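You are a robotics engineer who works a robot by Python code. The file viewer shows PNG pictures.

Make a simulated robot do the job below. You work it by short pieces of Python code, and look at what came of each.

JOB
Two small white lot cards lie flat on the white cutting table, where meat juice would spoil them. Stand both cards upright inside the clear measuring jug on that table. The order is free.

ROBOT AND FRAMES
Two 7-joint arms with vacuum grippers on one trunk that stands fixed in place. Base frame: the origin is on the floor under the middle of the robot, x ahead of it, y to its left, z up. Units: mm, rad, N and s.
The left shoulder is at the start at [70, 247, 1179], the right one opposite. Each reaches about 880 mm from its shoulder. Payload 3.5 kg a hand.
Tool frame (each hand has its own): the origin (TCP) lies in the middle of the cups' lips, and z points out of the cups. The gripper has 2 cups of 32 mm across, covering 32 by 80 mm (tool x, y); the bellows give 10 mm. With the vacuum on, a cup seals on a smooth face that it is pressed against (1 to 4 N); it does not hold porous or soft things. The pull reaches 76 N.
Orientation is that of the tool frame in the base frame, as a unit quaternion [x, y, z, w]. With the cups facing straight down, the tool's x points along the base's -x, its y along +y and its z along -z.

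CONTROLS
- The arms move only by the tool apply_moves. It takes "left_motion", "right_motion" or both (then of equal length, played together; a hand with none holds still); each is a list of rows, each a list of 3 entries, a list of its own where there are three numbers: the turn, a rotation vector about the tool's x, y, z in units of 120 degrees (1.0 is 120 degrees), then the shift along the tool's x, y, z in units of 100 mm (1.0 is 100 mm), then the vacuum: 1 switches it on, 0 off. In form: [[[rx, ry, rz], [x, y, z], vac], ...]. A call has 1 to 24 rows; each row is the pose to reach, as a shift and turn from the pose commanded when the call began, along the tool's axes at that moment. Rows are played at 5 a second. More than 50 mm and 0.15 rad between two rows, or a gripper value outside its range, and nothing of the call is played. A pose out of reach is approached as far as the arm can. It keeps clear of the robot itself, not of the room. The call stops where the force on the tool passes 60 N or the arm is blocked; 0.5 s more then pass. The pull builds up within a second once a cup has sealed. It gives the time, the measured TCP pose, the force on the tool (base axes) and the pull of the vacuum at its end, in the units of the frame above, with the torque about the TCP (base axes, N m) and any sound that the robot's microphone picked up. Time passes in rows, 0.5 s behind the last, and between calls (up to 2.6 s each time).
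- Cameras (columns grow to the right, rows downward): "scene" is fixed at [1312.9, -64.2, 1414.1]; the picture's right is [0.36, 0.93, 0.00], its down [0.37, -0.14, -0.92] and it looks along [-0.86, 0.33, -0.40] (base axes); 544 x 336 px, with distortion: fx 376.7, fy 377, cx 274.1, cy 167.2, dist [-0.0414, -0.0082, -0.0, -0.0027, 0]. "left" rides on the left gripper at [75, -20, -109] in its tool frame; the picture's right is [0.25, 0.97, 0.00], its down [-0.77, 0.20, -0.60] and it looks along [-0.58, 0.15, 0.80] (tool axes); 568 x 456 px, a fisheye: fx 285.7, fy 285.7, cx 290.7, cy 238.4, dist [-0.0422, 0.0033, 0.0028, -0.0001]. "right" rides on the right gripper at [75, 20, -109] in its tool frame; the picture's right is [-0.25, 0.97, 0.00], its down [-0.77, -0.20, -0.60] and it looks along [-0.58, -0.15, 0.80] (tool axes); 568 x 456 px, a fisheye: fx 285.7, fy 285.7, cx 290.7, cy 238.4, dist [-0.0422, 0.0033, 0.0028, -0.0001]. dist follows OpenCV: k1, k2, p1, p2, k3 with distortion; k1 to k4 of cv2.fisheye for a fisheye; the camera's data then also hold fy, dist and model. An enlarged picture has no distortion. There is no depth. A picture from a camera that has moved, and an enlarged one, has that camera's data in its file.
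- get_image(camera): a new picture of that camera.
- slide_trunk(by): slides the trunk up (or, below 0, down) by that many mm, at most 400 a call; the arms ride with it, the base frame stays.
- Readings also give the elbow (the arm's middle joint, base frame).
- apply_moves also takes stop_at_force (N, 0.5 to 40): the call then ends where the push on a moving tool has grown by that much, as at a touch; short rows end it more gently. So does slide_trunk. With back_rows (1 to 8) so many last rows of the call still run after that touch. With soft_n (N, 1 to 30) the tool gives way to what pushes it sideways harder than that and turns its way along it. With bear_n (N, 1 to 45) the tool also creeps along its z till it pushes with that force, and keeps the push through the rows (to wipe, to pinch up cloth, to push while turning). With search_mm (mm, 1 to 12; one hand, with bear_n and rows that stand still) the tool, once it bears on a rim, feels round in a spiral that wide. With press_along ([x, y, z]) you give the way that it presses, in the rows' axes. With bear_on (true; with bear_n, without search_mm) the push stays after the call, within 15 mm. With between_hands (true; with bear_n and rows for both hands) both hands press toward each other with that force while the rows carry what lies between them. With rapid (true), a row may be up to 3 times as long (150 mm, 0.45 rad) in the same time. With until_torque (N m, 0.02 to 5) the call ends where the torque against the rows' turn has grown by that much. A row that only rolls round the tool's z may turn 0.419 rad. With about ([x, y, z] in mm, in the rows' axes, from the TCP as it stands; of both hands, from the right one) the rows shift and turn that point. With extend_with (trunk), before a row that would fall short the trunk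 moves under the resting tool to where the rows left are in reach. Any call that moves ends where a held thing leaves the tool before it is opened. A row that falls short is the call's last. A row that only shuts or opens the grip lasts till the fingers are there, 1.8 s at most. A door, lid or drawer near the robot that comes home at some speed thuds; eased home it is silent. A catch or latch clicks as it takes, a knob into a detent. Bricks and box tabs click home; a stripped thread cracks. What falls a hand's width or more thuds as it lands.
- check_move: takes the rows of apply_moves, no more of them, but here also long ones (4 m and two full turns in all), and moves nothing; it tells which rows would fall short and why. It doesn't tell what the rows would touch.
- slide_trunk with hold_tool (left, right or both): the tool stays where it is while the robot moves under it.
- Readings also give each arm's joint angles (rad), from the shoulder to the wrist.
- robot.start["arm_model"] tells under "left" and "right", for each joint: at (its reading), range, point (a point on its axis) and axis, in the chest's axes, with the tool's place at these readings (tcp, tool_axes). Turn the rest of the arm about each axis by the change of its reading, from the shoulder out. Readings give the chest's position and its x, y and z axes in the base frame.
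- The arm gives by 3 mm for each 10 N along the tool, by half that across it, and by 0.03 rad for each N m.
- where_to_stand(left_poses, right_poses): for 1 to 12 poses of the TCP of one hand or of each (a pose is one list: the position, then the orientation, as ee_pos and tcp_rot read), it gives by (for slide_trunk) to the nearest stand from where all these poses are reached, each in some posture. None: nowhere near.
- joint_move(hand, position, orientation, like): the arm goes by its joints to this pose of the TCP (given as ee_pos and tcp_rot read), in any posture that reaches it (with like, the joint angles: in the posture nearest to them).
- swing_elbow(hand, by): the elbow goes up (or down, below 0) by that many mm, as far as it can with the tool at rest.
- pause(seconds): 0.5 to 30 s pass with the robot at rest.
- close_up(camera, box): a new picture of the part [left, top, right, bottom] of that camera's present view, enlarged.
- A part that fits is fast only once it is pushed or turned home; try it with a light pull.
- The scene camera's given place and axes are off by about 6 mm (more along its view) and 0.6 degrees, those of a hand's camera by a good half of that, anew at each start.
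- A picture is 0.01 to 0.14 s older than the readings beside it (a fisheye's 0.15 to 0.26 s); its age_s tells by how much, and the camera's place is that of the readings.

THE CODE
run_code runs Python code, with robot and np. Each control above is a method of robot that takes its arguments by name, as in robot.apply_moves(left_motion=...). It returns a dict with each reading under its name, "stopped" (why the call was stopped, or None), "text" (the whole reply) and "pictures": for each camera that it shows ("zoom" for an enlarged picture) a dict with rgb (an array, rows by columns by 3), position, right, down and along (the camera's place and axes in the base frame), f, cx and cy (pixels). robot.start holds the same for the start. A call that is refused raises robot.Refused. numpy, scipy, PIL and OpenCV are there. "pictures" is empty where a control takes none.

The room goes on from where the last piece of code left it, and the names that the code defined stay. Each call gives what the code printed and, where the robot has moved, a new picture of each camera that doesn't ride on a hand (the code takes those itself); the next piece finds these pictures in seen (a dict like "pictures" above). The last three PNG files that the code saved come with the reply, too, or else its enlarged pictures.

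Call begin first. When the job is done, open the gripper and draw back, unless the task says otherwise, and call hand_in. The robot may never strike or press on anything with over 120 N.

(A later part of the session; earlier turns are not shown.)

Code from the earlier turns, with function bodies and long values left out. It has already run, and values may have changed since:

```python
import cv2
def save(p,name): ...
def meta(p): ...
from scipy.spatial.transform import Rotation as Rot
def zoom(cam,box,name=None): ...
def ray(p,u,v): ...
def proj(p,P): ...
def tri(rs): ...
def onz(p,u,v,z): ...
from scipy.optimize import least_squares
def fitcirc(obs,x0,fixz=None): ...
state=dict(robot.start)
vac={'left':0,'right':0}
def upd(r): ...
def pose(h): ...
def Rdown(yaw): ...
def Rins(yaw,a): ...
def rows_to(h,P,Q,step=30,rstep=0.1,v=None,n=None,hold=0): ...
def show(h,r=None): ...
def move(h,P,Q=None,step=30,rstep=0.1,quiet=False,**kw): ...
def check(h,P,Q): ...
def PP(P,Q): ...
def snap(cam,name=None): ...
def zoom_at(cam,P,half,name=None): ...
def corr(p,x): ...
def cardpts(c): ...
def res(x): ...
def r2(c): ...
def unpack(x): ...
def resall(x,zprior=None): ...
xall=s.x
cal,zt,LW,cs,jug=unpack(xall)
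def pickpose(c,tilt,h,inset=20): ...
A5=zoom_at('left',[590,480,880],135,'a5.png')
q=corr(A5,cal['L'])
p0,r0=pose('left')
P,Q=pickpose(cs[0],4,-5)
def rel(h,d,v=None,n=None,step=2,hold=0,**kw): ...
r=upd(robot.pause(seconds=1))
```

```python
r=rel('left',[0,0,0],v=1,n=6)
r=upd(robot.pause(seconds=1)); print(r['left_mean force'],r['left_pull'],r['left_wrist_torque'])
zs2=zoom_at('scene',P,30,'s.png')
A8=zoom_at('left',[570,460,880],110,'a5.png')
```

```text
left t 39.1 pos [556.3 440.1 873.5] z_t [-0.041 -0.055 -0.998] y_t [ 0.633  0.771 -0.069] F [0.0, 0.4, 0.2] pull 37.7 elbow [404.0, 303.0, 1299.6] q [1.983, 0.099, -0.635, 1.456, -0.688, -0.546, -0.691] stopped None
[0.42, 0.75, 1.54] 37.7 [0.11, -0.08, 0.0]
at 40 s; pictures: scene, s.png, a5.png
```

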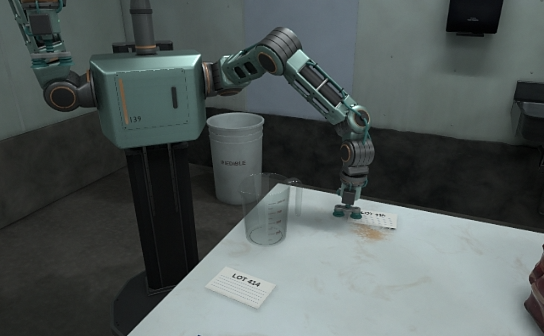

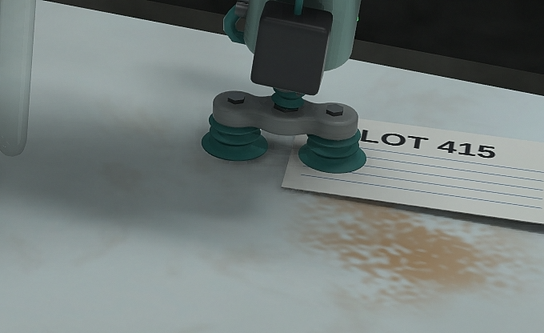

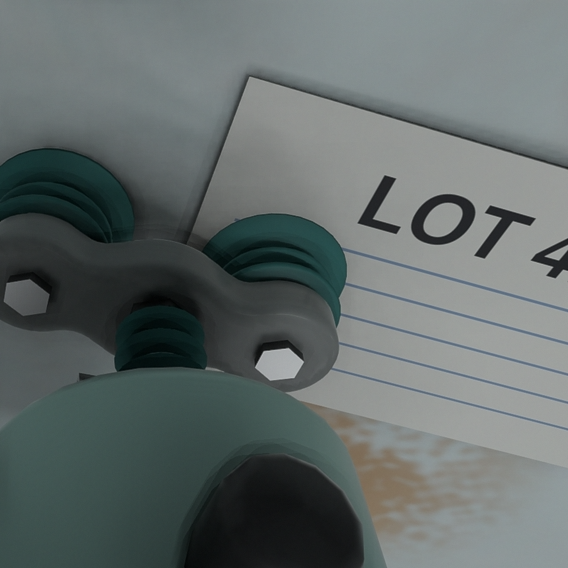

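```python
r=rel('left',[0,0,30],step=3,stop_at_force=6)
r=upd(robot.pause(seconds=0.6)); print(r['left_mean force'],r['left_pull'],r['left_wrist_torque'])
zs2=zoom_at('scene',pose('left')[0]+[20,25,0],40,'s.png')
p=snap('left','l.png')
```

```text
left t 41.2 pos [556.4 440.2 873.7] z_t [-0.035 -0.051 -0.998] y_t [ 0.632  0.772 -0.062] F [0.3, 0.5, -0.2] pull 37.8 elbow [403.8, 297.0, 1297.3] q [1.984, 0.096, -0.637, 1.461, -0.684, -0.539, -0.693] stopped stopped in row 3 (left hand): the force on the tool changed by as much as was asked; the commanded pose now lies on the row's line, as far along as the tool got
["stopped in row 3 (left hand): the force on the tool changed by as much as was asked; the commanded pose now lies on the row's line, as far along as the tool got"]
[-0.95, -0.17, 0.1] 37.7 [0.18, -0.23, 0.01]
at 42 s; pictures: scene, s.png, l.png
```

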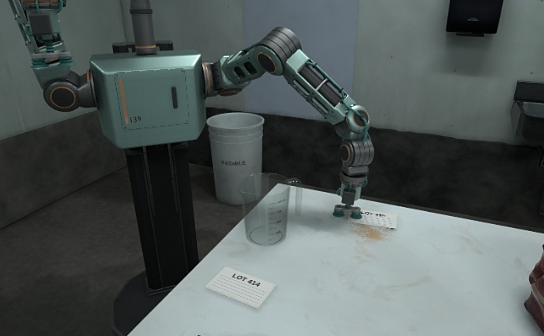

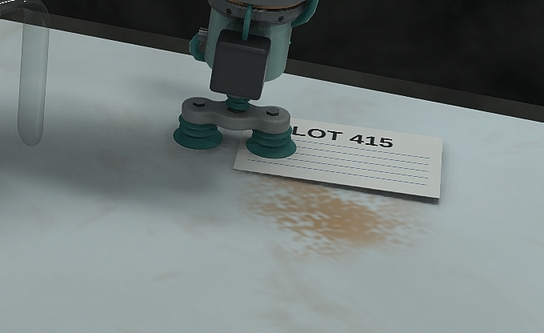

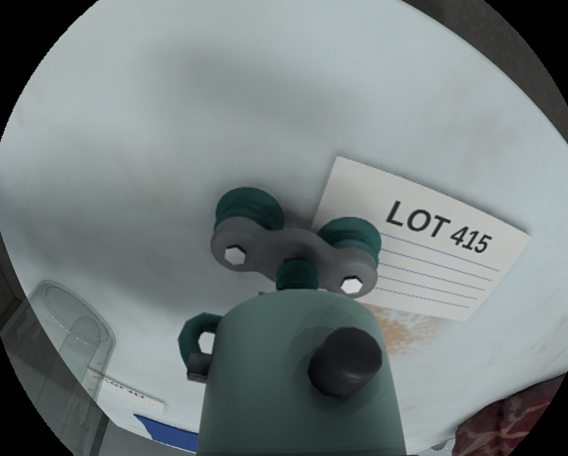

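```python
r=rel('left',[0,0,0],v=0,n=6)
r=upd(robot.pause(seconds=0.6)); print(r['left_mean force'],r['left_pull'],r['left_wrist_torque'])
r=rel('left',[0,0,25],step=3,stop_at_force=6)
r=upd(robot.pause(seconds=0.6)); print(r['left_mean force'],r['left_pull'],r['left_wrist_torque'])
zs2=zoom_at('scene',pose('left')[0]+[20,25,0],40,'s.png')
A9=zoom_at('left',[590,480,878],135,'a5.png')
```

```text
left t 43.7 pos [557.5 440.7 874.1] z_t [-0.045 -0.054 -0.998] y_t [ 0.633  0.771 -0.07 ] F [-1.0, 0.0, 1.4] pull 0.0 elbow [404.3, 300.1, 1298.7] q [1.983, 0.101, -0.634, 1.452, -0.688, -0.553, -0.689] stopped None
[0.21, -0.38, 1.44] 0.1 [0.04, 0.0, 0.01]
left t 46.6 pos [556.7 441.1 898.4] z_t [-0.045 -0.054 -0.998] y_t [ 0.633  0.771 -0.07 ] F [0.1, 0.6, 0.9] pull 0.1 elbow [396.1, 297.8, 1317.8] q [2.035, 0.093, -0.649, 1.473, -0.7, -0.586, -0.691] stopped None
[-0.44, -0.48, 0.17] 0.1 [0.0, 0.0, -0.03]
at 47 s; pictures: scene, s.png, a5.png
```

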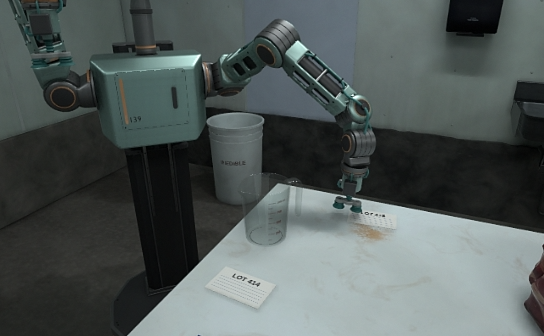

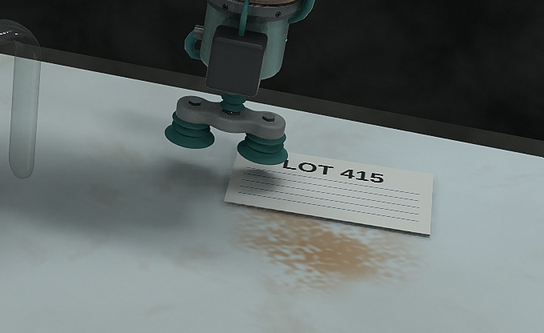

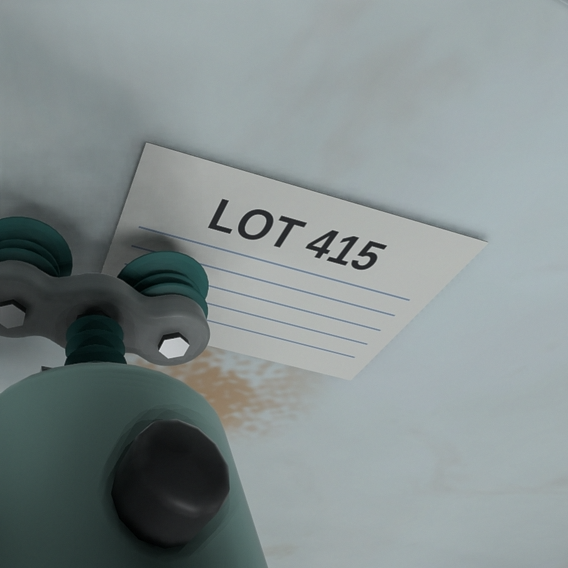

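```python
s=least_squares(lambda x:resall(x,875.8),xall,x_scale='jac'); xall=s.x
cal,zt,LW,cs,jug=unpack(xall); print(cal,zt,LW,cs,jug,np.sqrt(np.mean(s.fun**2)))
q=corr(A9,cal['L']); print([onz(q,*uv,zt) for uv in [(146,142),(488,241),(349,380)]], cardpts([cs[0][0],cs[0][1],zt,cs[0][2],*LW]))
P,Q=pickpose(cs[0],10,8,inset=23); move('left',P,Q,step=6,rstep=0.04)
r=rel('left',[0,0,-3],v=1,step=1)
for i in range(9):
    r=rel('left',[0,0,-1],step=1,hold=3)
    print(r.get('left_mean force'),r['left_wrist_torque'])
    if r['left_pull']>5 or r['left_mean force'][2]>3: break
zs2=zoom_at('scene',pose('left')[0]+[20,25,0],35,'s.png')
A9=zoom_at('left',[570,460,878],110,'a5.png')
```

```text
{'L': array([-3.513, -0.133,  0.983,  0.001,  0.004,  0.002]), 'R': array([ 3.389, -1.758,  3.357, -0.   , -0.003,  0.006]), 'S': array([ 5.612, 10.3  , -1.598,  0.   , -0.007,  0.005])} 875.888588683858 [126.959  75.795] [array([598.158, 495.14 ,   0.885]), array([723.597,  90.501,   0.705])] [565.618 203.042  -1.676  40.352 143.124  58.982   0.   ] 0.8709119521682617
[array([526.511, 472.059, 875.889]), array([605.856, 569.556, 875.889]), array([664.535, 521.306, 875.889])] [array([528.626, 470.017, 875.889]), array([609.036, 568.267, 875.889]), array([667.691, 520.262, 875.889]), array([587.281, 422.013, 875.889])]
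left t 48.2 pos [558.7 446.1 887.5] z_t [-0.11  -0.14  -0.984] y_t [ 0.627  0.758 -0.178] F [-0.1, 0.3, -0.2] pull 0.1 elbow [398.7, 332.1, 1296.0] q [1.99, 0.192, -0.593, 1.344, -0.747, -0.719, -0.656] stopped None
["left joints allow a turn about the tool's z of: [2.618, -4.887]"]
left t 48.9 pos [559.7 444.4 886.1] z_t [-0.11  -0.14  -0.984] y_t [ 0.627  0.758 -0.178] F [-0.3, -0.5, 0.8] pull 0.0 elbow [399.8, 333.6, 1295.4] q [1.986, 0.19, -0.592, 1.344, -0.747, -0.716, -0.656] stopped None
left t 49.8 pos [558.4 444.3 884.4] z_t [-0.11  -0.14  -0.984] y_t [ 0.627  0.758 -0.178] F [0.5, 0.6, -0.9] pull 0.2 elbow [398.8, 333.4, 1295.4] q [1.983, 0.192, -0.59, 1.342, -0.745, -0.714, -0.656] stopped None
[0.07, 0.06, 0.38] [0.01, 0.01, -0.01]
left t 50.7 pos [559.1 444.9 883.8] z_t [-0.11  -0.14  -0.984] y_t [ 0.627  0.758 -0.178] F [0.5, -0.7, 0.6] pull 0.0 elbow [397.0, 331.2, 1294.6] q [1.979, 0.192, -0.59, 1.34, -0.745, -0.714, -0.656] stopped None
[0.2, -0.09, 0.35] [-0.01, 0.01, 0.02]
left t 51.6 pos [557.8 443.6 882.2] z_t [-0.105 -0.134 -0.985] y_t [ 0.624  0.762 -0.17 ] F [0.0, -0.4, 1.5] pull 5.7 elbow [398.5, 331.6, 1295.8] q [1.979, 0.185, -0.592, 1.347, -0.74, -0.702, -0.66] stopped None
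[-0.12, -0.11, 0.35] [0.15, -0.15, 0.02]
at 52 s; pictures: scene, s.png, a5.png
```

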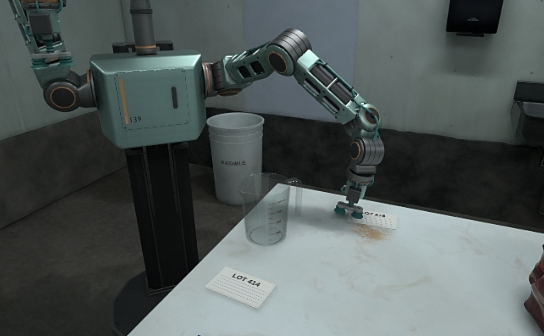

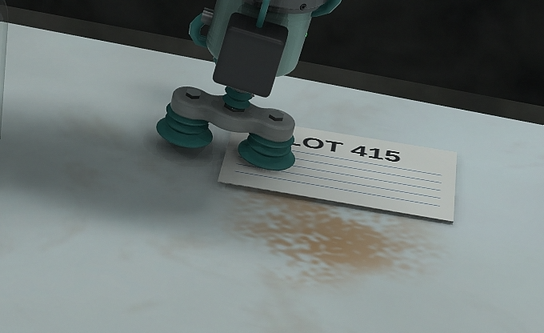

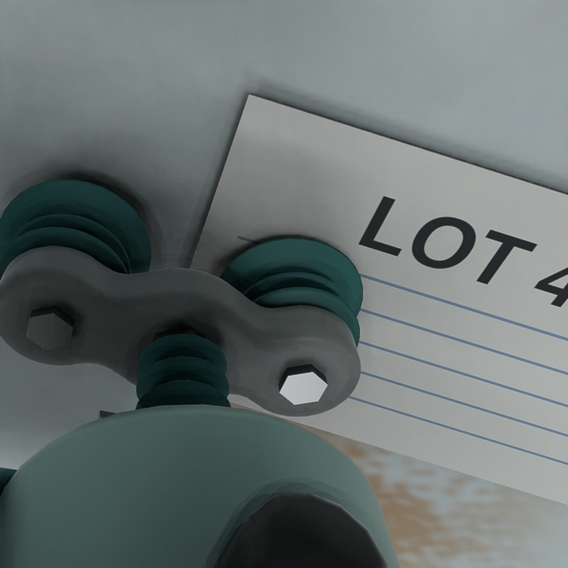

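```python
r=rel('left',[0,0,30],step=3,stop_at_force=6)
r=upd(robot.pause(seconds=0.6)); print(r['left_mean force'],r['left_pull'],r['left_wrist_torque'])
zs2=zoom_at('scene',pose('left')[0]+[20,25,0],40,'s.png')
p=snap('left','l.png')
```

```text
left t 54.0 pos [557.8 446.  912.8] z_t [-0.106 -0.136 -0.985] y_t [ 0.624  0.762 -0.172] F [0.2, -0.3, 0.2] pull 5.4 elbow [393.3, 329.1, 1317.1] q [2.042, 0.182, -0.611, 1.368, -0.756, -0.745, -0.656] stopped None
[0.45, 0.15, 0.19] 5.6 [0.09, -0.13, 0.01]
at 55 s; pictures: scene, s.png, l.png
```

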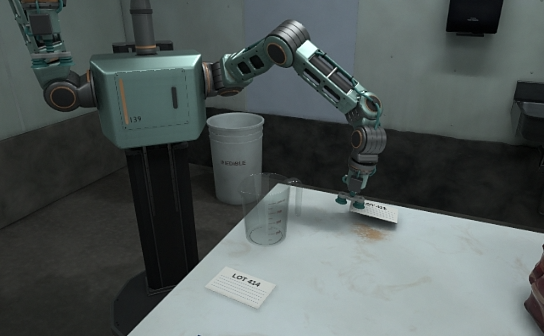

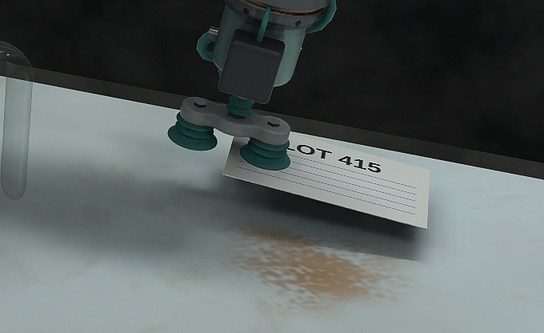

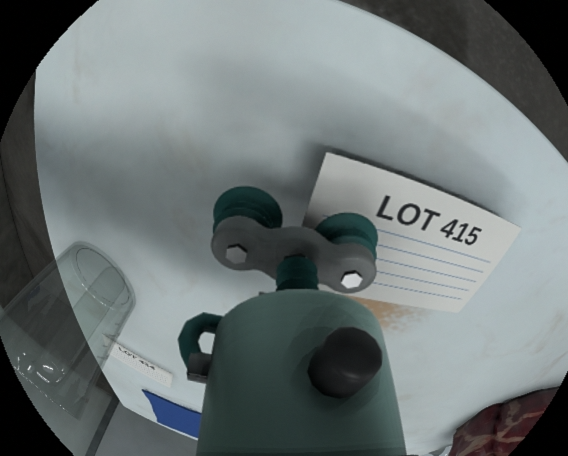

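```python
move('left',[560,440,960],step=12)
upd(robot.pause(seconds=0.5))
p0,r0=pose('left')
H1=zoom_at('left',p0+r0.apply([0,60,0]),130,'a5.png')
HS=zoom_at('scene',p0+r0.apply([0,50,0]),40,'s.png')
def pathcheck(h,wps,n=6):
    p0,r0=pose(h); rows=[]; pa,ra=p0,r0
    for P,Q in wps:
        P=np.array(P,float); rv=(ra.inv()*Q).as_rotvec()
        for i in range(1,n+1):
            pp=pa+(P-pa)*i/n; rr=ra*Rot.from_rotvec(rv*i/n)
            rows.append([list(map(float,(r0.inv()*rr).as_rotvec()/np.radians(120))),list(map(float,r0.inv().apply(pp-p0)/100)),vac[h]])
        pa,ra=P,Q
    print(robot.check_move(**{h+'_motion':rows})['text'])
for yaw in (-30,-15,0,15):
    print(yaw); pathcheck('left',[([590,440,1060],Rdown(90+yaw)),([600,420,1180],Rins(yaw,10)),([590,203,1180],Rins(yaw,10)),([590,203,1040],Rins(yaw,10))])
```

```text
left t 55.9 pos [561.8 439.9 959.7] z_t [-0.115 -0.137 -0.984] y_t [ 0.625  0.76  -0.178] F [0.2, -0.3, -0.5] pull 5.3 elbow [382.2, 324.0, 1347.7] q [2.135, 0.168, -0.614, 1.379, -0.777, -0.834, -0.625] stopped None
["left joints allow a turn about the tool's z of: [2.618, -4.887]"]
-30
every row is in reach
-15
every row is in reach
0
every row is in reach
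15
every row is in reach
at 56 s; pictures: scene, a5.png, s.png
```

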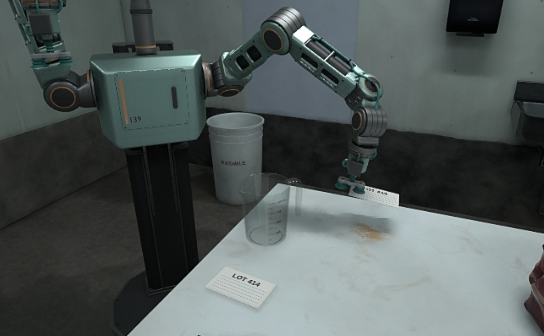

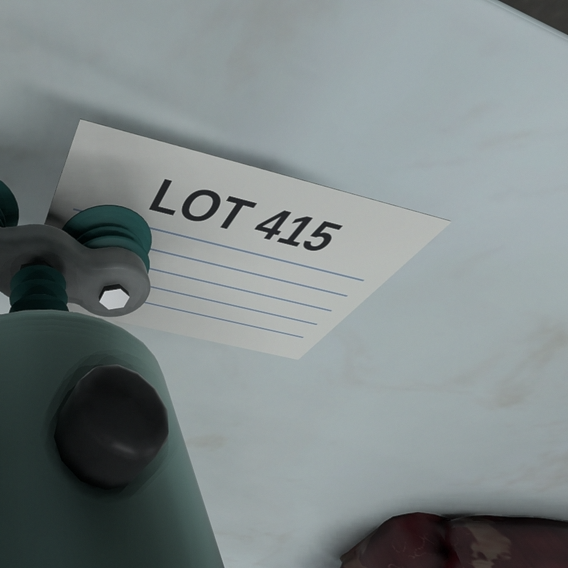

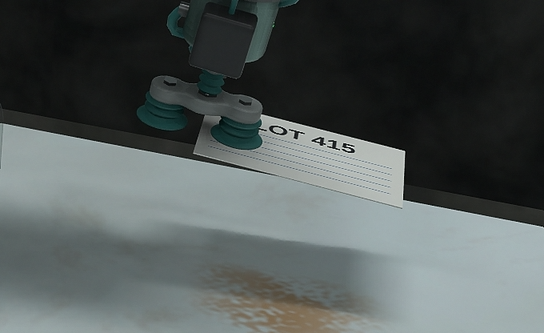

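```python
def cardlocal(x):
    Rr=Rot.from_rotvec(x[3:6]); return [x[:3]+Rr.apply(v) for v in ([38,-63.5,0],[38,63.5,0],[-38,63.5,0],[-38,-63.5,0])]
def fitheld(obs,tcp,x0=(0,65,0,0,0,0)):
    p0,r0=tcp
    def rs(x):
        r=[]
        for c,p,pts,w in obs:
            q=corr(p,cal[c])
            for Pl,uv in zip(cardlocal(x),pts):
                if uv: r+=list((proj(q,p0+r0.apply(Pl))-uv)*w)
        r.append((x[2]-x[3]*(x[1]-24))/1.0)
        return np.array(r)
    s=least_squares(rs,np.array(x0,float),x_scale=[1,1,1,.01,.01,.01]); print('held',s.x[:3],np.degrees(s.x[3:]),s.fun); print(np.array(cardlocal(s.x))); return s.x
held=fitheld([('L',H1,[(80,120),(451,221),(299,359),None],1),('S',HS,[None,(405,151),(403,208),(193,153)],0.3)],H1['tcp'])
move('left',[600,450,1060],Rdown(10),step=15,rstep=0.06)
move('left',[620,450,1080],Rdown(90),step=15,rstep=0.06)
print(state['left_pull'])
```

```text
held [ 1.726 64.954 -1.275] [-2.293 -0.185 -0.371] [ 0.307  0.303  0.247 -0.417 -0.247  0.389 -0.867  0.206 -0.976 -0.003
 -0.896  0.113  0.365]
[[ 39.31    1.262   1.393]
 [ 40.141 128.158  -3.687]
 [-35.857 128.645  -3.942]
 [-36.688   1.75    1.138]]
left t 59.8 pos [ 599.3  450.7 1060.3] z_t [ 0.    -0.004 -1.   ] y_t [-0.175  0.985 -0.004] F [0.2, 0.0, -0.7] pull 5.6 elbow [340.1, 317.6, 1406.3] q [2.34, 0.155, -0.504, 1.363, -0.454, -0.951, 0.089] stopped None
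["left joints allow a turn about the tool's z of: [3.665, -4.014]"]
left t 65.1 pos [ 619.8  448.6 1079.3] z_t [ 0.     0.006 -1.   ] y_t [-1.     0.004  0.   ] F [-0.2, 0.1, -0.2] pull 5.1 elbow [331.5, 345.5, 1402.1] q [2.372, 0.264, -0.208, 1.274, 0.093, -1.061, 1.155] stopped None
["left joints allow a turn about the tool's z of: [5.236, -2.793]"]
5.1
at 65 s; pictures: scene
```

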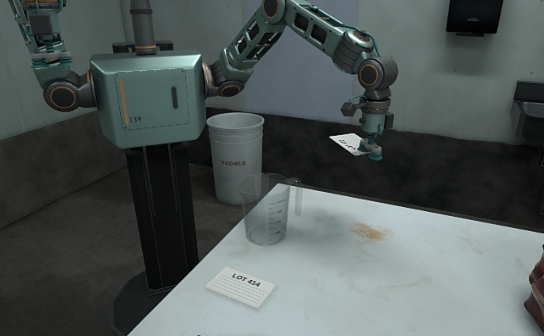

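```python
move('left',[600,420,1120],Rins(0,10),step=15,rstep=0.06)
# right camera looks at the jug from -y side
def Rlook(zt_,xt_):
    zt_=np.array(zt_,float);zt_/=np.linalg.norm(zt_); xt_=np.array(xt_,float); xt_-=zt_*(xt_@zt_); xt_/=np.linalg.norm(xt_)
    return Rot.from_matrix(np.array([xt_,np.cross(zt_,xt_),zt_]).T)
QR=Rlook([0,1,-0.45],[0,0,1]); PR=[560,-110,1040]
pathcheck('right',[([500,-200,1200],Rdown(-90)),(PR,QR)])
QR2=Rlook([0,1,-0.45],[-1,0,0])
pathcheck('right',[([500,-200,1200],Rdown(0)),([620,-110,1100],QR2)])
p=snap('left','l.png')
```

```text
left t 70.5 pos [ 600.7  420.  1122.2] z_t [ 0.985  0.005 -0.171] y_t [-0.171 -0.006 -0.985] F [-0.6, -0.2, 0.6] pull 5.5 elbow [211.1, 500.3, 1393.9] q [2.684, 0.752, -0.255, 2.138, -0.59, 0.707, 0.496] stopped None
["left joints allow a turn about the tool's z of: [3.84, -2.793]"]
every row is in reach
every row is in reach
at 70 s; pictures: scene, l.png
```

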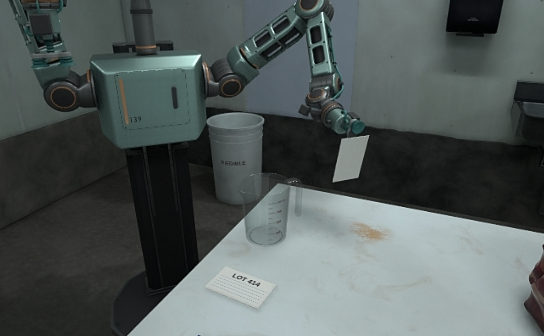

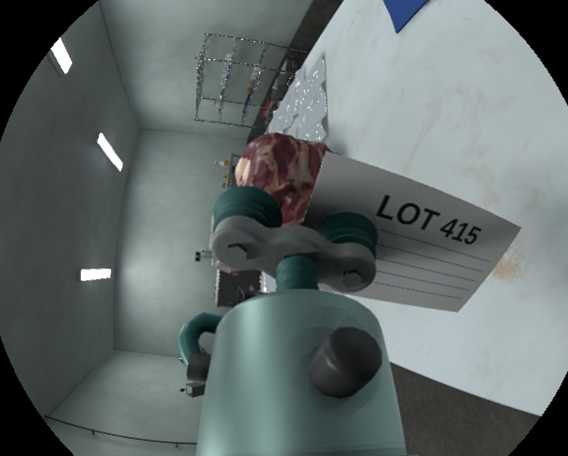

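```python
QR=Rlook([0,1,-0.2],[0,0,1]); PR=[545,-90,945]
pathcheck('right',[([500,-220,1150],Rdown(-90)),(PR,QR)])
pathcheck('right',[([500,-220,1150],Rdown(-90+180)),(PR,QR)])
print(QR.as_matrix(), Rdown(-90).as_matrix())
```

```text
every row is in reach
every row is in reach
[[ 0.     1.     0.   ]
 [ 0.196  0.     0.981]
 [ 0.981  0.    -0.196]] [[-0.  1.  0.]
 [ 1.  0.  0.]
 [ 0.  0. -1.]]
at 70 s; pictures: scene
```

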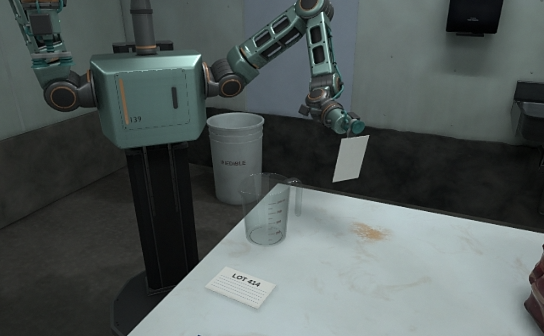

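```python
move('right',[500,-220,1150],Rdown(-90))
move('right',PR,QR)
move('left',[600,400,1190],Rins(0,10),step=15)
move('left',[575,203,1190],Rins(0,10),step=15)
upd(robot.pause(seconds=0.6))
pr=snap('right','r.png'); pl=snap('left','l.png')
R1=zoom_at('right',[565,203,1030],125,'r1.png')
```

```text
right t 74.1 pos [ 498.1 -219.6 1148.8] z_t [ 0.001 -0.004 -1.   ] y_t [1.    0.    0.001] F [0.1, 0.0, -0.1] pull 0.1 elbow [269.3, -375.6, 1448.4] q [2.566, 0.433, 0.803, 1.798, 1.141, -0.792, 1.185] stopped None
["right joints allow a turn about the tool's z of: [1.92, -4.538]"]
right t 77.2 pos [546.4 -87.7 946.8] z_t [-0.007  0.981 -0.194] y_t [ 1.     0.007 -0.002] F [0.1, 0.8, -0.7] pull 0.1 elbow [336.4, -484.7, 1135.0] q [1.452, 0.808, 1.162, 1.644, -0.127, -0.7, 1.244] stopped None
["right joints allow a turn about the tool's z of: [2.269, -4.712]"]
left t 78.8 pos [ 596.6  399.9 1188.2] z_t [ 0.985 -0.003 -0.17 ] y_t [-0.17  -0.003 -0.985] F [0.4, 0.2, 0.5] pull 5.3 elbow [178.6, 458.7, 1452.4] q [2.868, 0.609, -0.251, 2.175, -0.396, 0.651, 0.738] stopped None
["left joints allow a turn about the tool's z of: [4.014, -2.443]"]
left t 82.1 pos [ 576.4  203.7 1189. ] z_t [ 0.985  0.006 -0.172] y_t [-0.172  0.007 -0.985] F [-0.5, 0.2, 0.2] pull 5.4 elbow [213.5, 212.2, 1504.6] q [2.808, -0.089, 0.206, 2.349, 0.37, 0.909, 1.916] stopped None
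["left joints allow a turn about the tool's z of: [2.269, -1.222]"]
at 83 s; pictures: scene, r.png, l.png, r1.png
```

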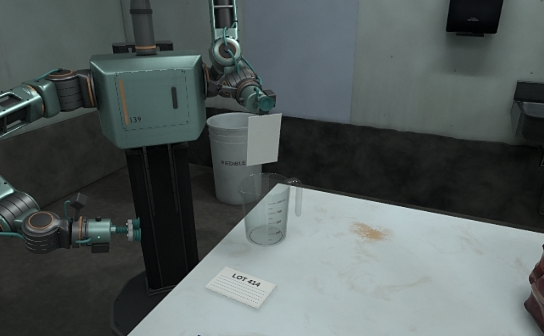

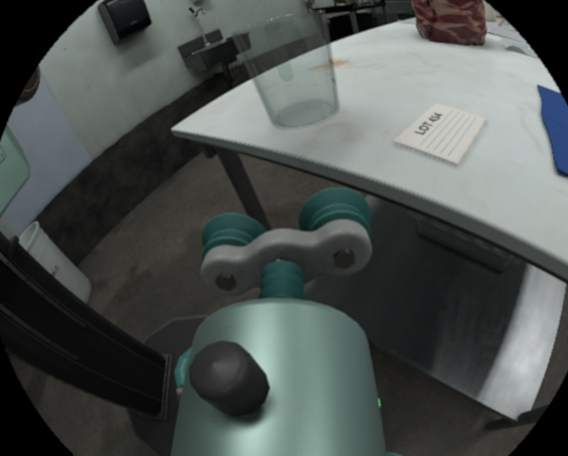

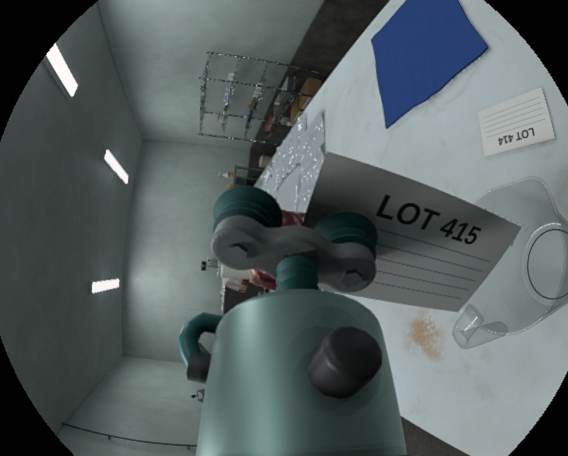

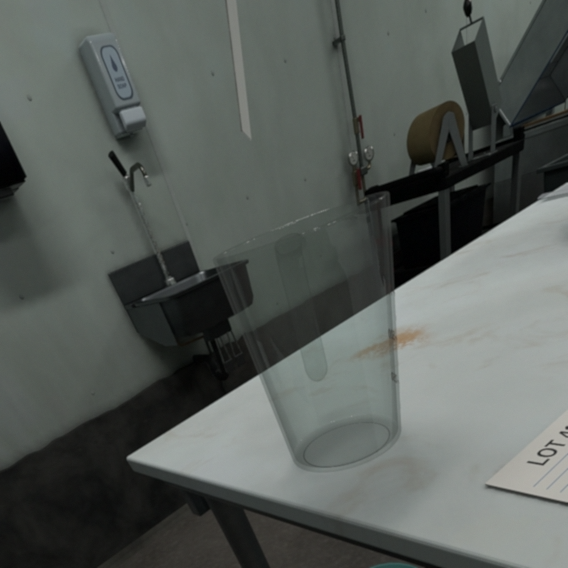

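```python
def level(p,target,f=1500,W=700,H=700):
    a=np.array(target,float)-p['position']; a/=np.linalg.norm(a)
    rt=np.cross(a,[0,0,1]); rt/=np.linalg.norm(rt); dn=np.cross(a,rt)
    u,v=np.meshgrid(np.arange(W)-W/2,np.arange(H)-H/2)
    d=u[...,None]/f*rt+v[...,None]/f*dn+a
    c=np.stack([d@p['right'],d@p['down'],d@p['along']],-1)
    mx=p['cx']+p['f']*c[...,0]/c[...,2]; my=p['cy']+p['f']*c[...,1]/c[...,2]
    img=cv2.remap(np.asarray(p['rgb']).astype(np.uint8),mx.astype(np.float32),my.astype(np.float32),cv2.INTER_CUBIC)
    return dict(rgb=img,position=p['position'],right=rt,down=dn,along=a,f=f,cx=W/2,cy=H/2)
def bright(img,g=0.7): return (255*(np.asarray(img)/255.)**g).astype(np.uint8)
def side(name='r1.png',T=(555,203,985),half=95):
    z_=zoom_at('right',T,half); v=level(corr(z_,cal['R']),T,f=1000); v['rgb']=bright(v['rgb']); save(v,name); return v
QR=Rlook([0,1,0.12],[0,0,1]); PR=[545,-70,965]
move('right',PR,QR)
move('left',[585,204,1160],Rins(0,10),step=10)
upd(robot.pause(seconds=0.6))
V1=side()
S1=zoom_at('scene',[565,203,1000],75,'s.png')
L1=zoom_at('left',[565,203,990],110,'l.png')
```

```text
right t 83.8 pos [545.4 -70.1 964.8] z_t [-0.001  0.993  0.119] y_t [1.    0.001 0.001] F [-0.8, 0.6, -0.4] pull 0.0 elbow [331.0, -471.0, 1075.6] q [1.215, 0.761, 1.333, 1.564, -0.4, -0.803, 1.33] stopped None
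["right joints allow a turn about the tool's z of: [2.269, -4.712]"]
left t 85.1 pos [ 585.   203.9 1159.8] z_t [ 0.984  0.003 -0.178] y_t [-0.178 -0.001 -0.984] F [-0.5, -0.9, 0.0] pull 5.7 elbow [245.2, 197.9, 1487.4] q [2.709, -0.11, 0.194, 2.327, 0.398, 0.976, 1.965] stopped None
["left joints allow a turn about the tool's z of: [1.222, -1.222]"]
at 86 s; pictures: scene, r1.png, s.png, l.png
```

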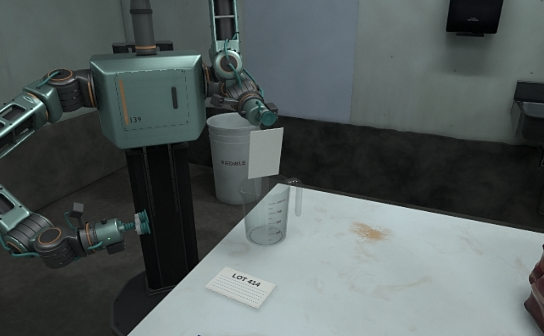

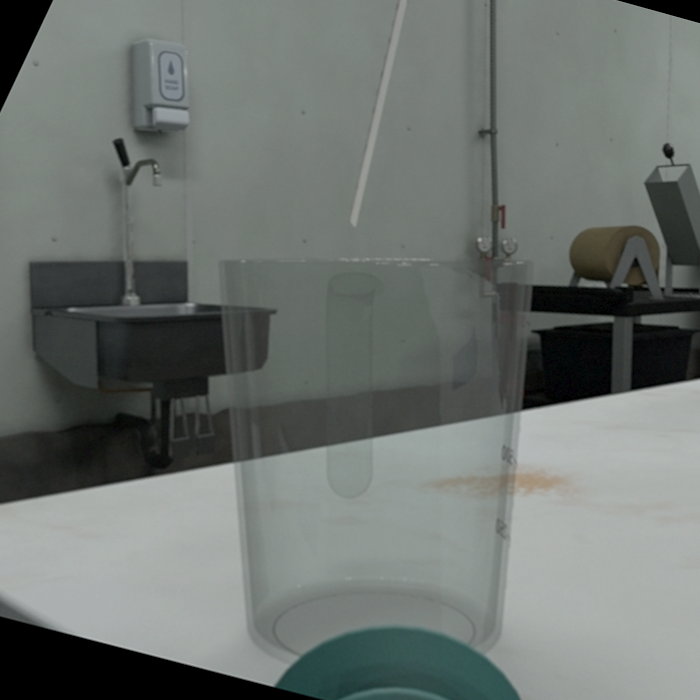

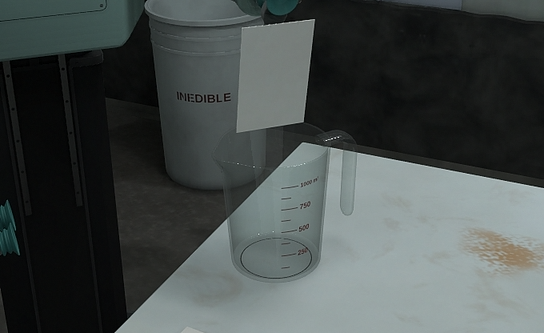

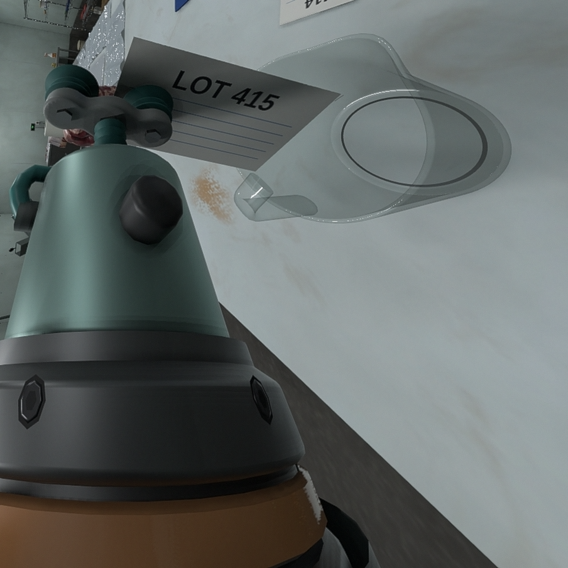

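```python
qL=corr(L1,cal['L']); p0,r0=pose('left')
print('pred card',[proj(qL,p0+r0.apply(c)) for c in cardlocal(held)])
print('ring from L',fitcirc([(qL,[(342,137),(400,97),(487,148),(425,186)])],[565,203,875,40],876)[0])
move('left',[590,204.5,1110],Rins(0,10),step=5,stop_at_force=3)
move('left',[595,204.5,1062],Rins(0,10),step=5,stop_at_force=3)
upd(robot.pause(seconds=0.6))
V1=side()
S1=zoom_at('scene',[565,203,1000],65,'s.png')
L1=zoom_at('left',[565,203,990],150,'l.png')
```

```text
pred card [array([132.113,  37.354]), array([339.787,  93.282]), array([254.878, 171.234]), array([ 98.007, 139.103])]
ring from L [565.961 202.773 875.     40.488]
left t 88.6 pos [ 588.8  202.7 1112.4] z_t [ 0.985 -0.005 -0.174] y_t [-0.174 -0.005 -0.985] F [0.1, 0.1, 0.1] pull 5.6 elbow [292.7, 180.0, 1452.0] q [2.541, -0.178, 0.183, 2.304, 0.541, 1.105, 2.155] stopped None
["left joints allow a turn about the tool's z of: [0.349, -5.411]"]
left t 91.4 pos [ 596.3  206.8 1060.4] z_t [ 0.986 -0.005 -0.168] y_t [-0.168  0.001 -0.986] F [0.4, -0.2, -0.5] pull 5.7 elbow [350.5, 195.5, 1395.2] q [2.314, -0.115, 0.272, 2.241, 0.932, 1.218, 2.393] stopped None
["left joints allow a turn about the tool's z of: [0.349, -4.712]"]
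at 92 s; pictures: scene, r1.png, s.png, l.png
```

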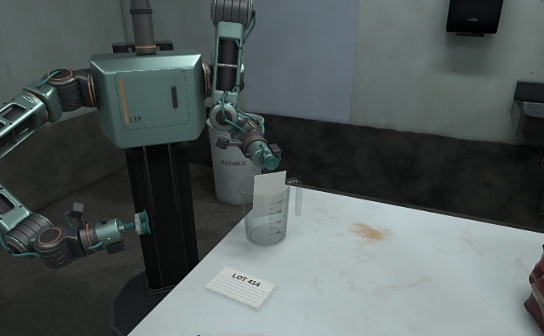

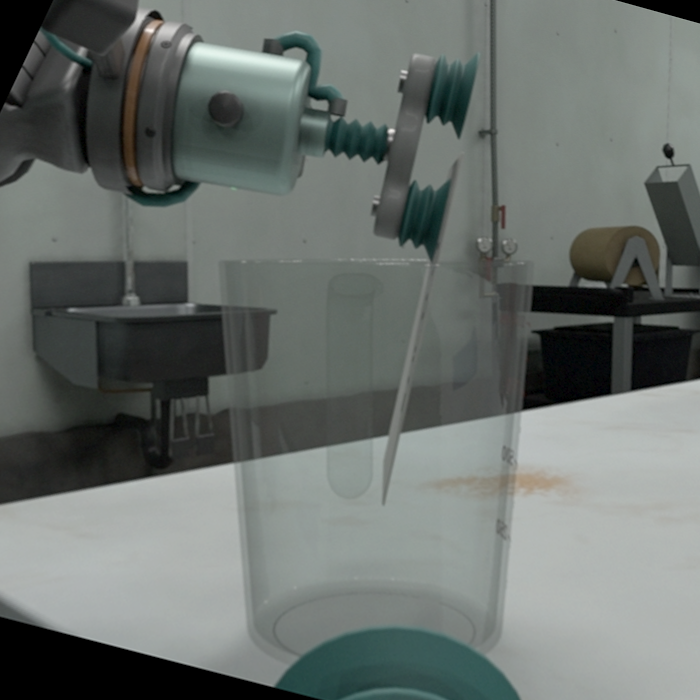

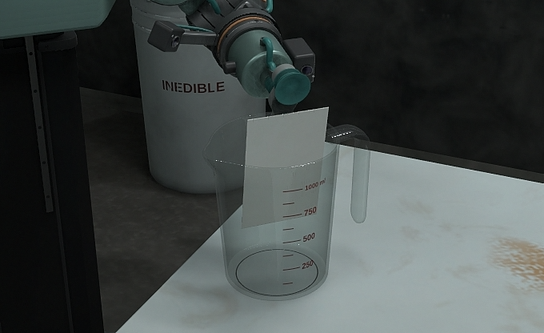

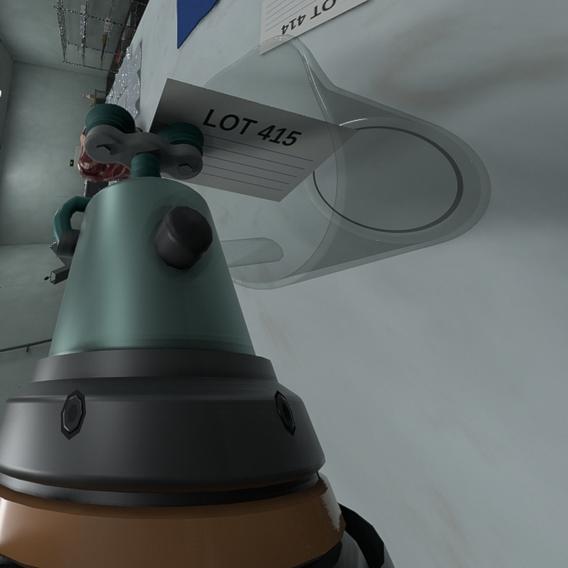

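```python
r=rel('left',[0,0,-24],step=3,stop_at_force=2)
upd(robot.pause(seconds=0.6))
V1=side()
S1=zoom_at('scene',[565,203,980],55,'s.png')
L1=zoom_at('left',[575,203,990],120,'l.png')
p0,r0=pose('left'); print([p0+r0.apply(c) for c in cardlocal(held)])
```

```text
left t 94.0 pos [ 596.3  206.4 1036.2] z_t [ 0.986 -0.005 -0.168] y_t [-0.168  0.001 -0.986] F [0.1, 0.2, -1.0] pull 5.5 elbow [374.3, 213.3, 1362.8] q [2.194, -0.065, 0.34, 2.206, 1.182, 1.267, 2.532] stopped None
[array([ 597.12 ,  166.986, 1034.764]), array([570.855, 166.502, 910.511]), array([570.989, 242.501, 910.186]), array([ 597.255,  242.985, 1034.439])]
at 95 s; pictures: scene, r1.png, s.png, l.png
```

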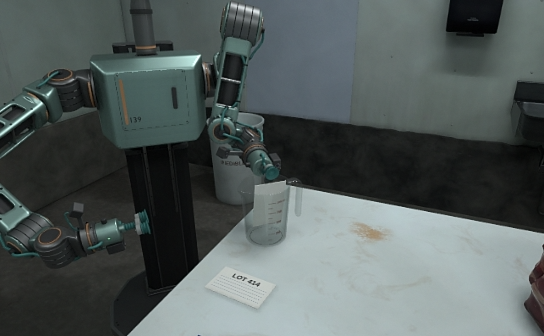

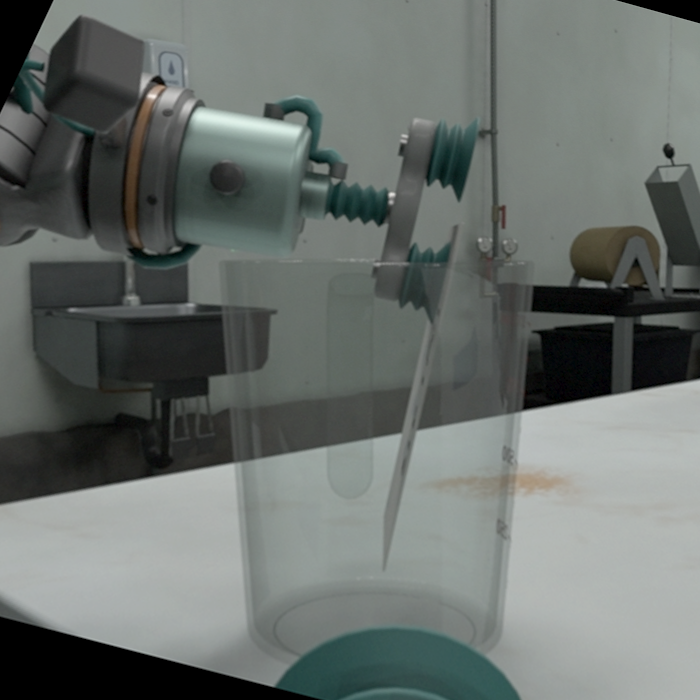

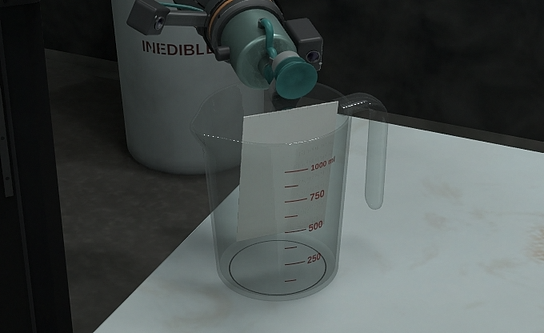

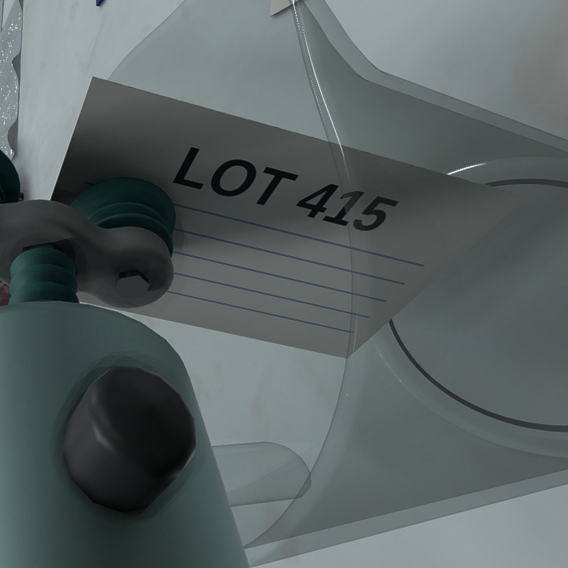

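```python
r=rel('left',[0,0,0],v=0,n=5)
r=upd(robot.pause(seconds=1.0)); print([l for l in r['text'].split('\n') if 'sound' in l or 'hear' in l])
V1=side()
S1=zoom_at('scene',[565,203,980],55,'s.png')
L1=zoom_at('left',[575,203,960],120,'l.png')
```

```text
left t 96.3 pos [ 599.1  206.3 1036.3] z_t [ 0.985  0.002 -0.171] y_t [-0.171  0.002 -0.985] F [0.2, -0.3, 0.3] pull 0.0 elbow [377.4, 209.5, 1363.9] q [2.194, -0.079, 0.333, 2.201, 1.178, 1.255, 2.545] stopped None
[]
at 97 s; pictures: scene, r1.png, s.png, l.png
```

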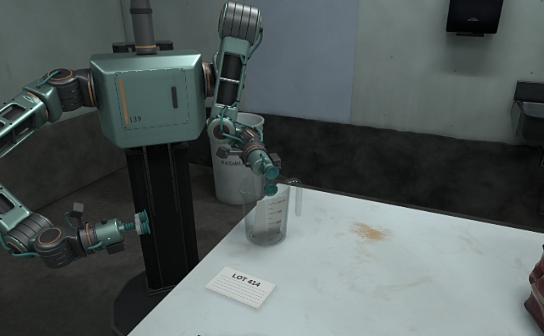

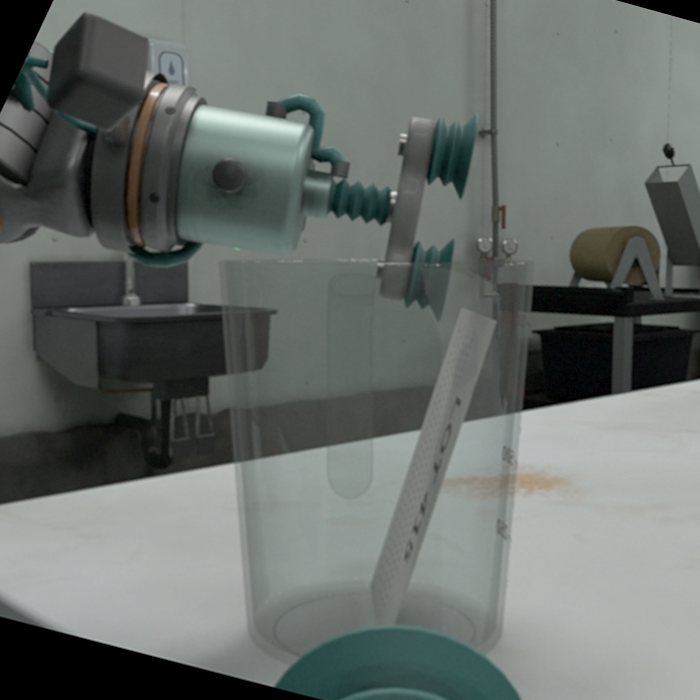

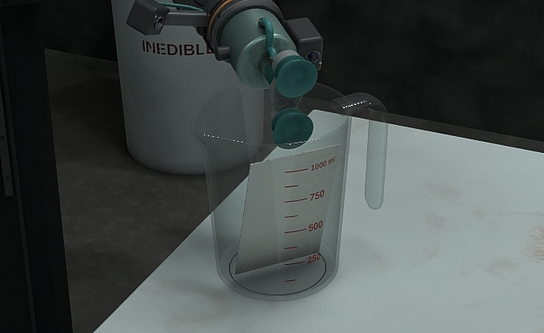

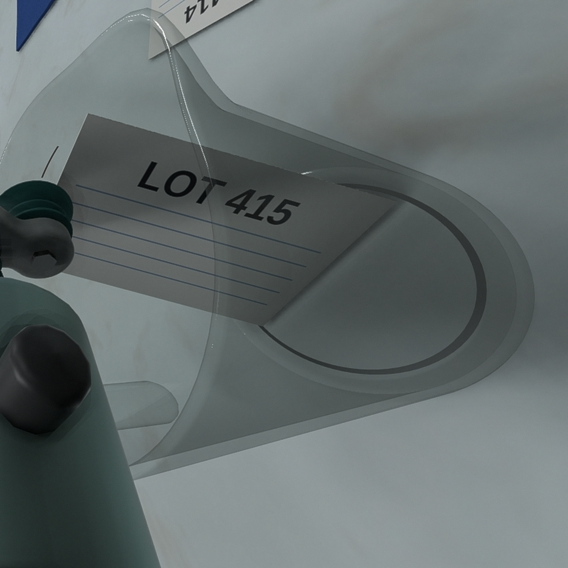

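```python
r=rel('left',[-3,0,70],step=7,stop_at_force=3)
P,Q=pickpose(cs[1],10,25,inset=22); print(P)
pathcheck('left',[([620,250,1150],Rins(0,10)),([620,250,1130],Rdown(60)),([P[0],P[1],1100],Rdown(-49)),(P-[0,0,25],Q)])
```

```text
left t 100.6 pos [ 594.6  205.8 1105.8] z_t [ 0.985  0.002 -0.171] y_t [-0.171  0.002 -0.985] F [-0.4, -0.3, -0.1] pull 0.0 elbow [308.6, 199.6, 1445.4] q [2.506, -0.11, 0.23, 2.288, 0.618, 1.119, 2.131] stopped None
[673.984  48.298 905.056]
every row is in reach
at 101 s; pictures: scene
```

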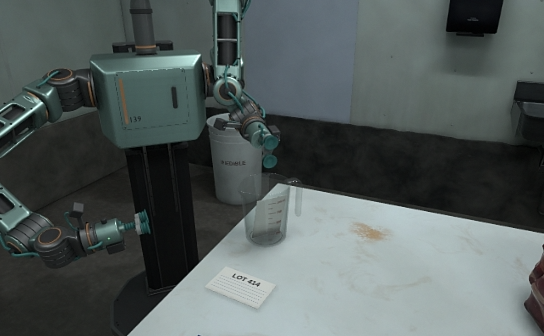

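```python
move('left',[620,250,1150],Rins(0,10))
move('left',[620,250,1130],Rdown(60))
move('left',[640,150,1110],Rdown(0))
move('left',[P[0],P[1],1060],Q)
move('left',[P[0],P[1],970],Q,step=10,stop_at_force=4)
upd(robot.pause(seconds=0.6))
S1=zoom_at('scene',[620,120,1000],110,'s.png')
B2=zoom_at('left',[715,85,876],110,'l.png')
V1=side(T=(610,150,1020),half=130)
```

```text
left t 102.3 pos [ 618.   249.  1150.3] z_t [ 0.986 -0.004 -0.167] y_t [-0.167  0.004 -0.986] F [0.4, 0.1, -0.2] pull 0.1 elbow [268.6, 259.2, 1476.4] q [2.635, 0.037, -0.002, 2.232, -0.031, 0.995, 1.508] stopped None
["left joints allow a turn about the tool's z of: [1.047, -2.094]"]
left t 105.8 pos [ 620.6  250.4 1129.3] z_t [-0.009 -0.005 -1.   ] y_t [-0.866  0.5    0.005] F [-0.1, -0.3, 0.4] pull 0.1 elbow [309.3, 241.3, 1444.6] q [2.491, -0.023, -0.073, 1.395, -0.147, -1.1, 1.134] stopped None
["left joints allow a turn about the tool's z of: [4.887, -2.793]"]
left t 108.6 pos [ 640.   150.4 1108.9] z_t [ 0.004  0.006 -1.   ] y_t [-0.006  1.     0.006] F [-0.8, -0.2, -0.3] pull 0.1 elbow [331.5, 180.4, 1414.6] q [2.389, -0.199, -0.103, 1.26, -0.466, -1.084, 0.483] stopped None
["left joints allow a turn about the tool's z of: [2.618, -3.84]"]
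left t 111.0 pos [ 674.2   48.6 1060.9] z_t [-0.131 -0.117 -0.984] y_t [ 0.753  0.634 -0.176] F [0.6, 0.3, 1.0] pull 0.1 elbow [403.9, 185.6, 1292.5] q [1.988, -0.173, 0.091, 0.66, -0.738, -1.382, 0.049] stopped None
["left joints allow a turn about the tool's z of: [3.316, -4.538]"]
left t 115.3 pos [673.7  47.8 971.1] z_t [-0.136 -0.113 -0.984] y_t [ 0.75   0.638 -0.176] F [0.4, 0.8, -0.4] pull 0.0 elbow [412.9, 168.5, 1252.6] q [1.876, -0.222, -0.044, 0.695, -0.728, -1.203, 0.007] stopped None
["left joints allow a turn about the tool's z of: [3.316, -4.538]"]
at 116 s; pictures: scene, s.png, l.png, r1.png
```

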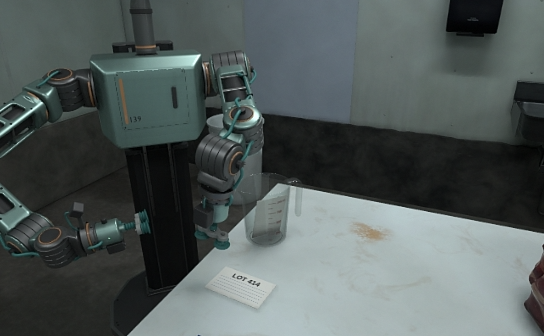

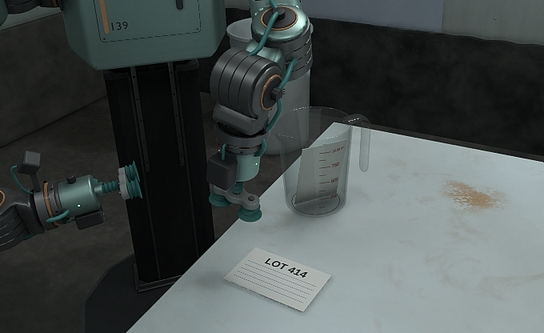

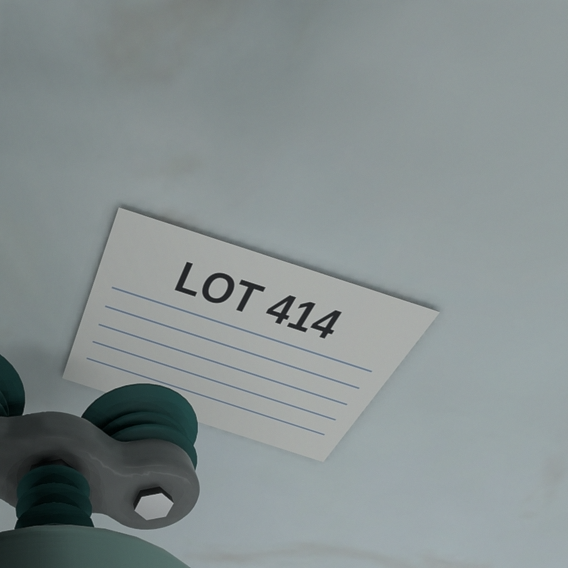

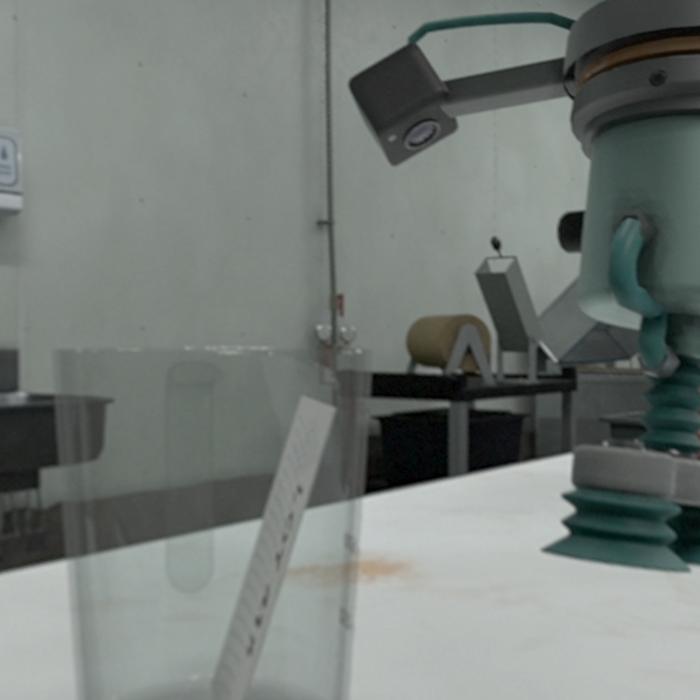

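```python
q=corr(B2,cal['L']); cp=np.array([onz(q,*uv,zt) for uv in [(119,207),(440,312),(324,461),(62,377)]]); print(cp,cp.mean(0),cs[1])
e=(cp[1]-cp[0]+cp[2]-cp[3]); c1=np.array([*cp.mean(0)[:2],np.arctan2(e[1],e[0])]); print(c1)
c1=(c1+cs[1])/2
P,Q=pickpose(c1,10,10,inset=21); move('left',P,Q,step=6,stop_at_force=3)
upd(robot.pause(seconds=0.6))
S1=zoom_at('scene',P+[20,20,0],40,'s.png')
B3=zoom_at('left',[700,70,876],125,'l.png')
V1=side(T=(620,130,970),half=130)
```

```text
[[649.656  76.554 875.889]
 [746.225 158.145 875.889]
 [794.839 100.85  875.889]
 [698.115  18.993 875.889]] [722.209  88.636 875.889] [723.597  90.501   0.705]
[722.209  88.636   0.702]
left t 119.6 pos [673.4  47.4 889.9] z_t [-0.136 -0.113 -0.984] y_t [ 0.75   0.638 -0.176] F [-0.9, -0.1, 0.1] pull 0.0 elbow [415.5, 164.1, 1204.0] q [1.731, -0.244, -0.108, 0.646, -0.67, -1.105, -0.051] stopped None
["left joints allow a turn about the tool's z of: [3.316, -4.538]"]
at 120 s; pictures: scene, s.png, l.png, r1.png
```

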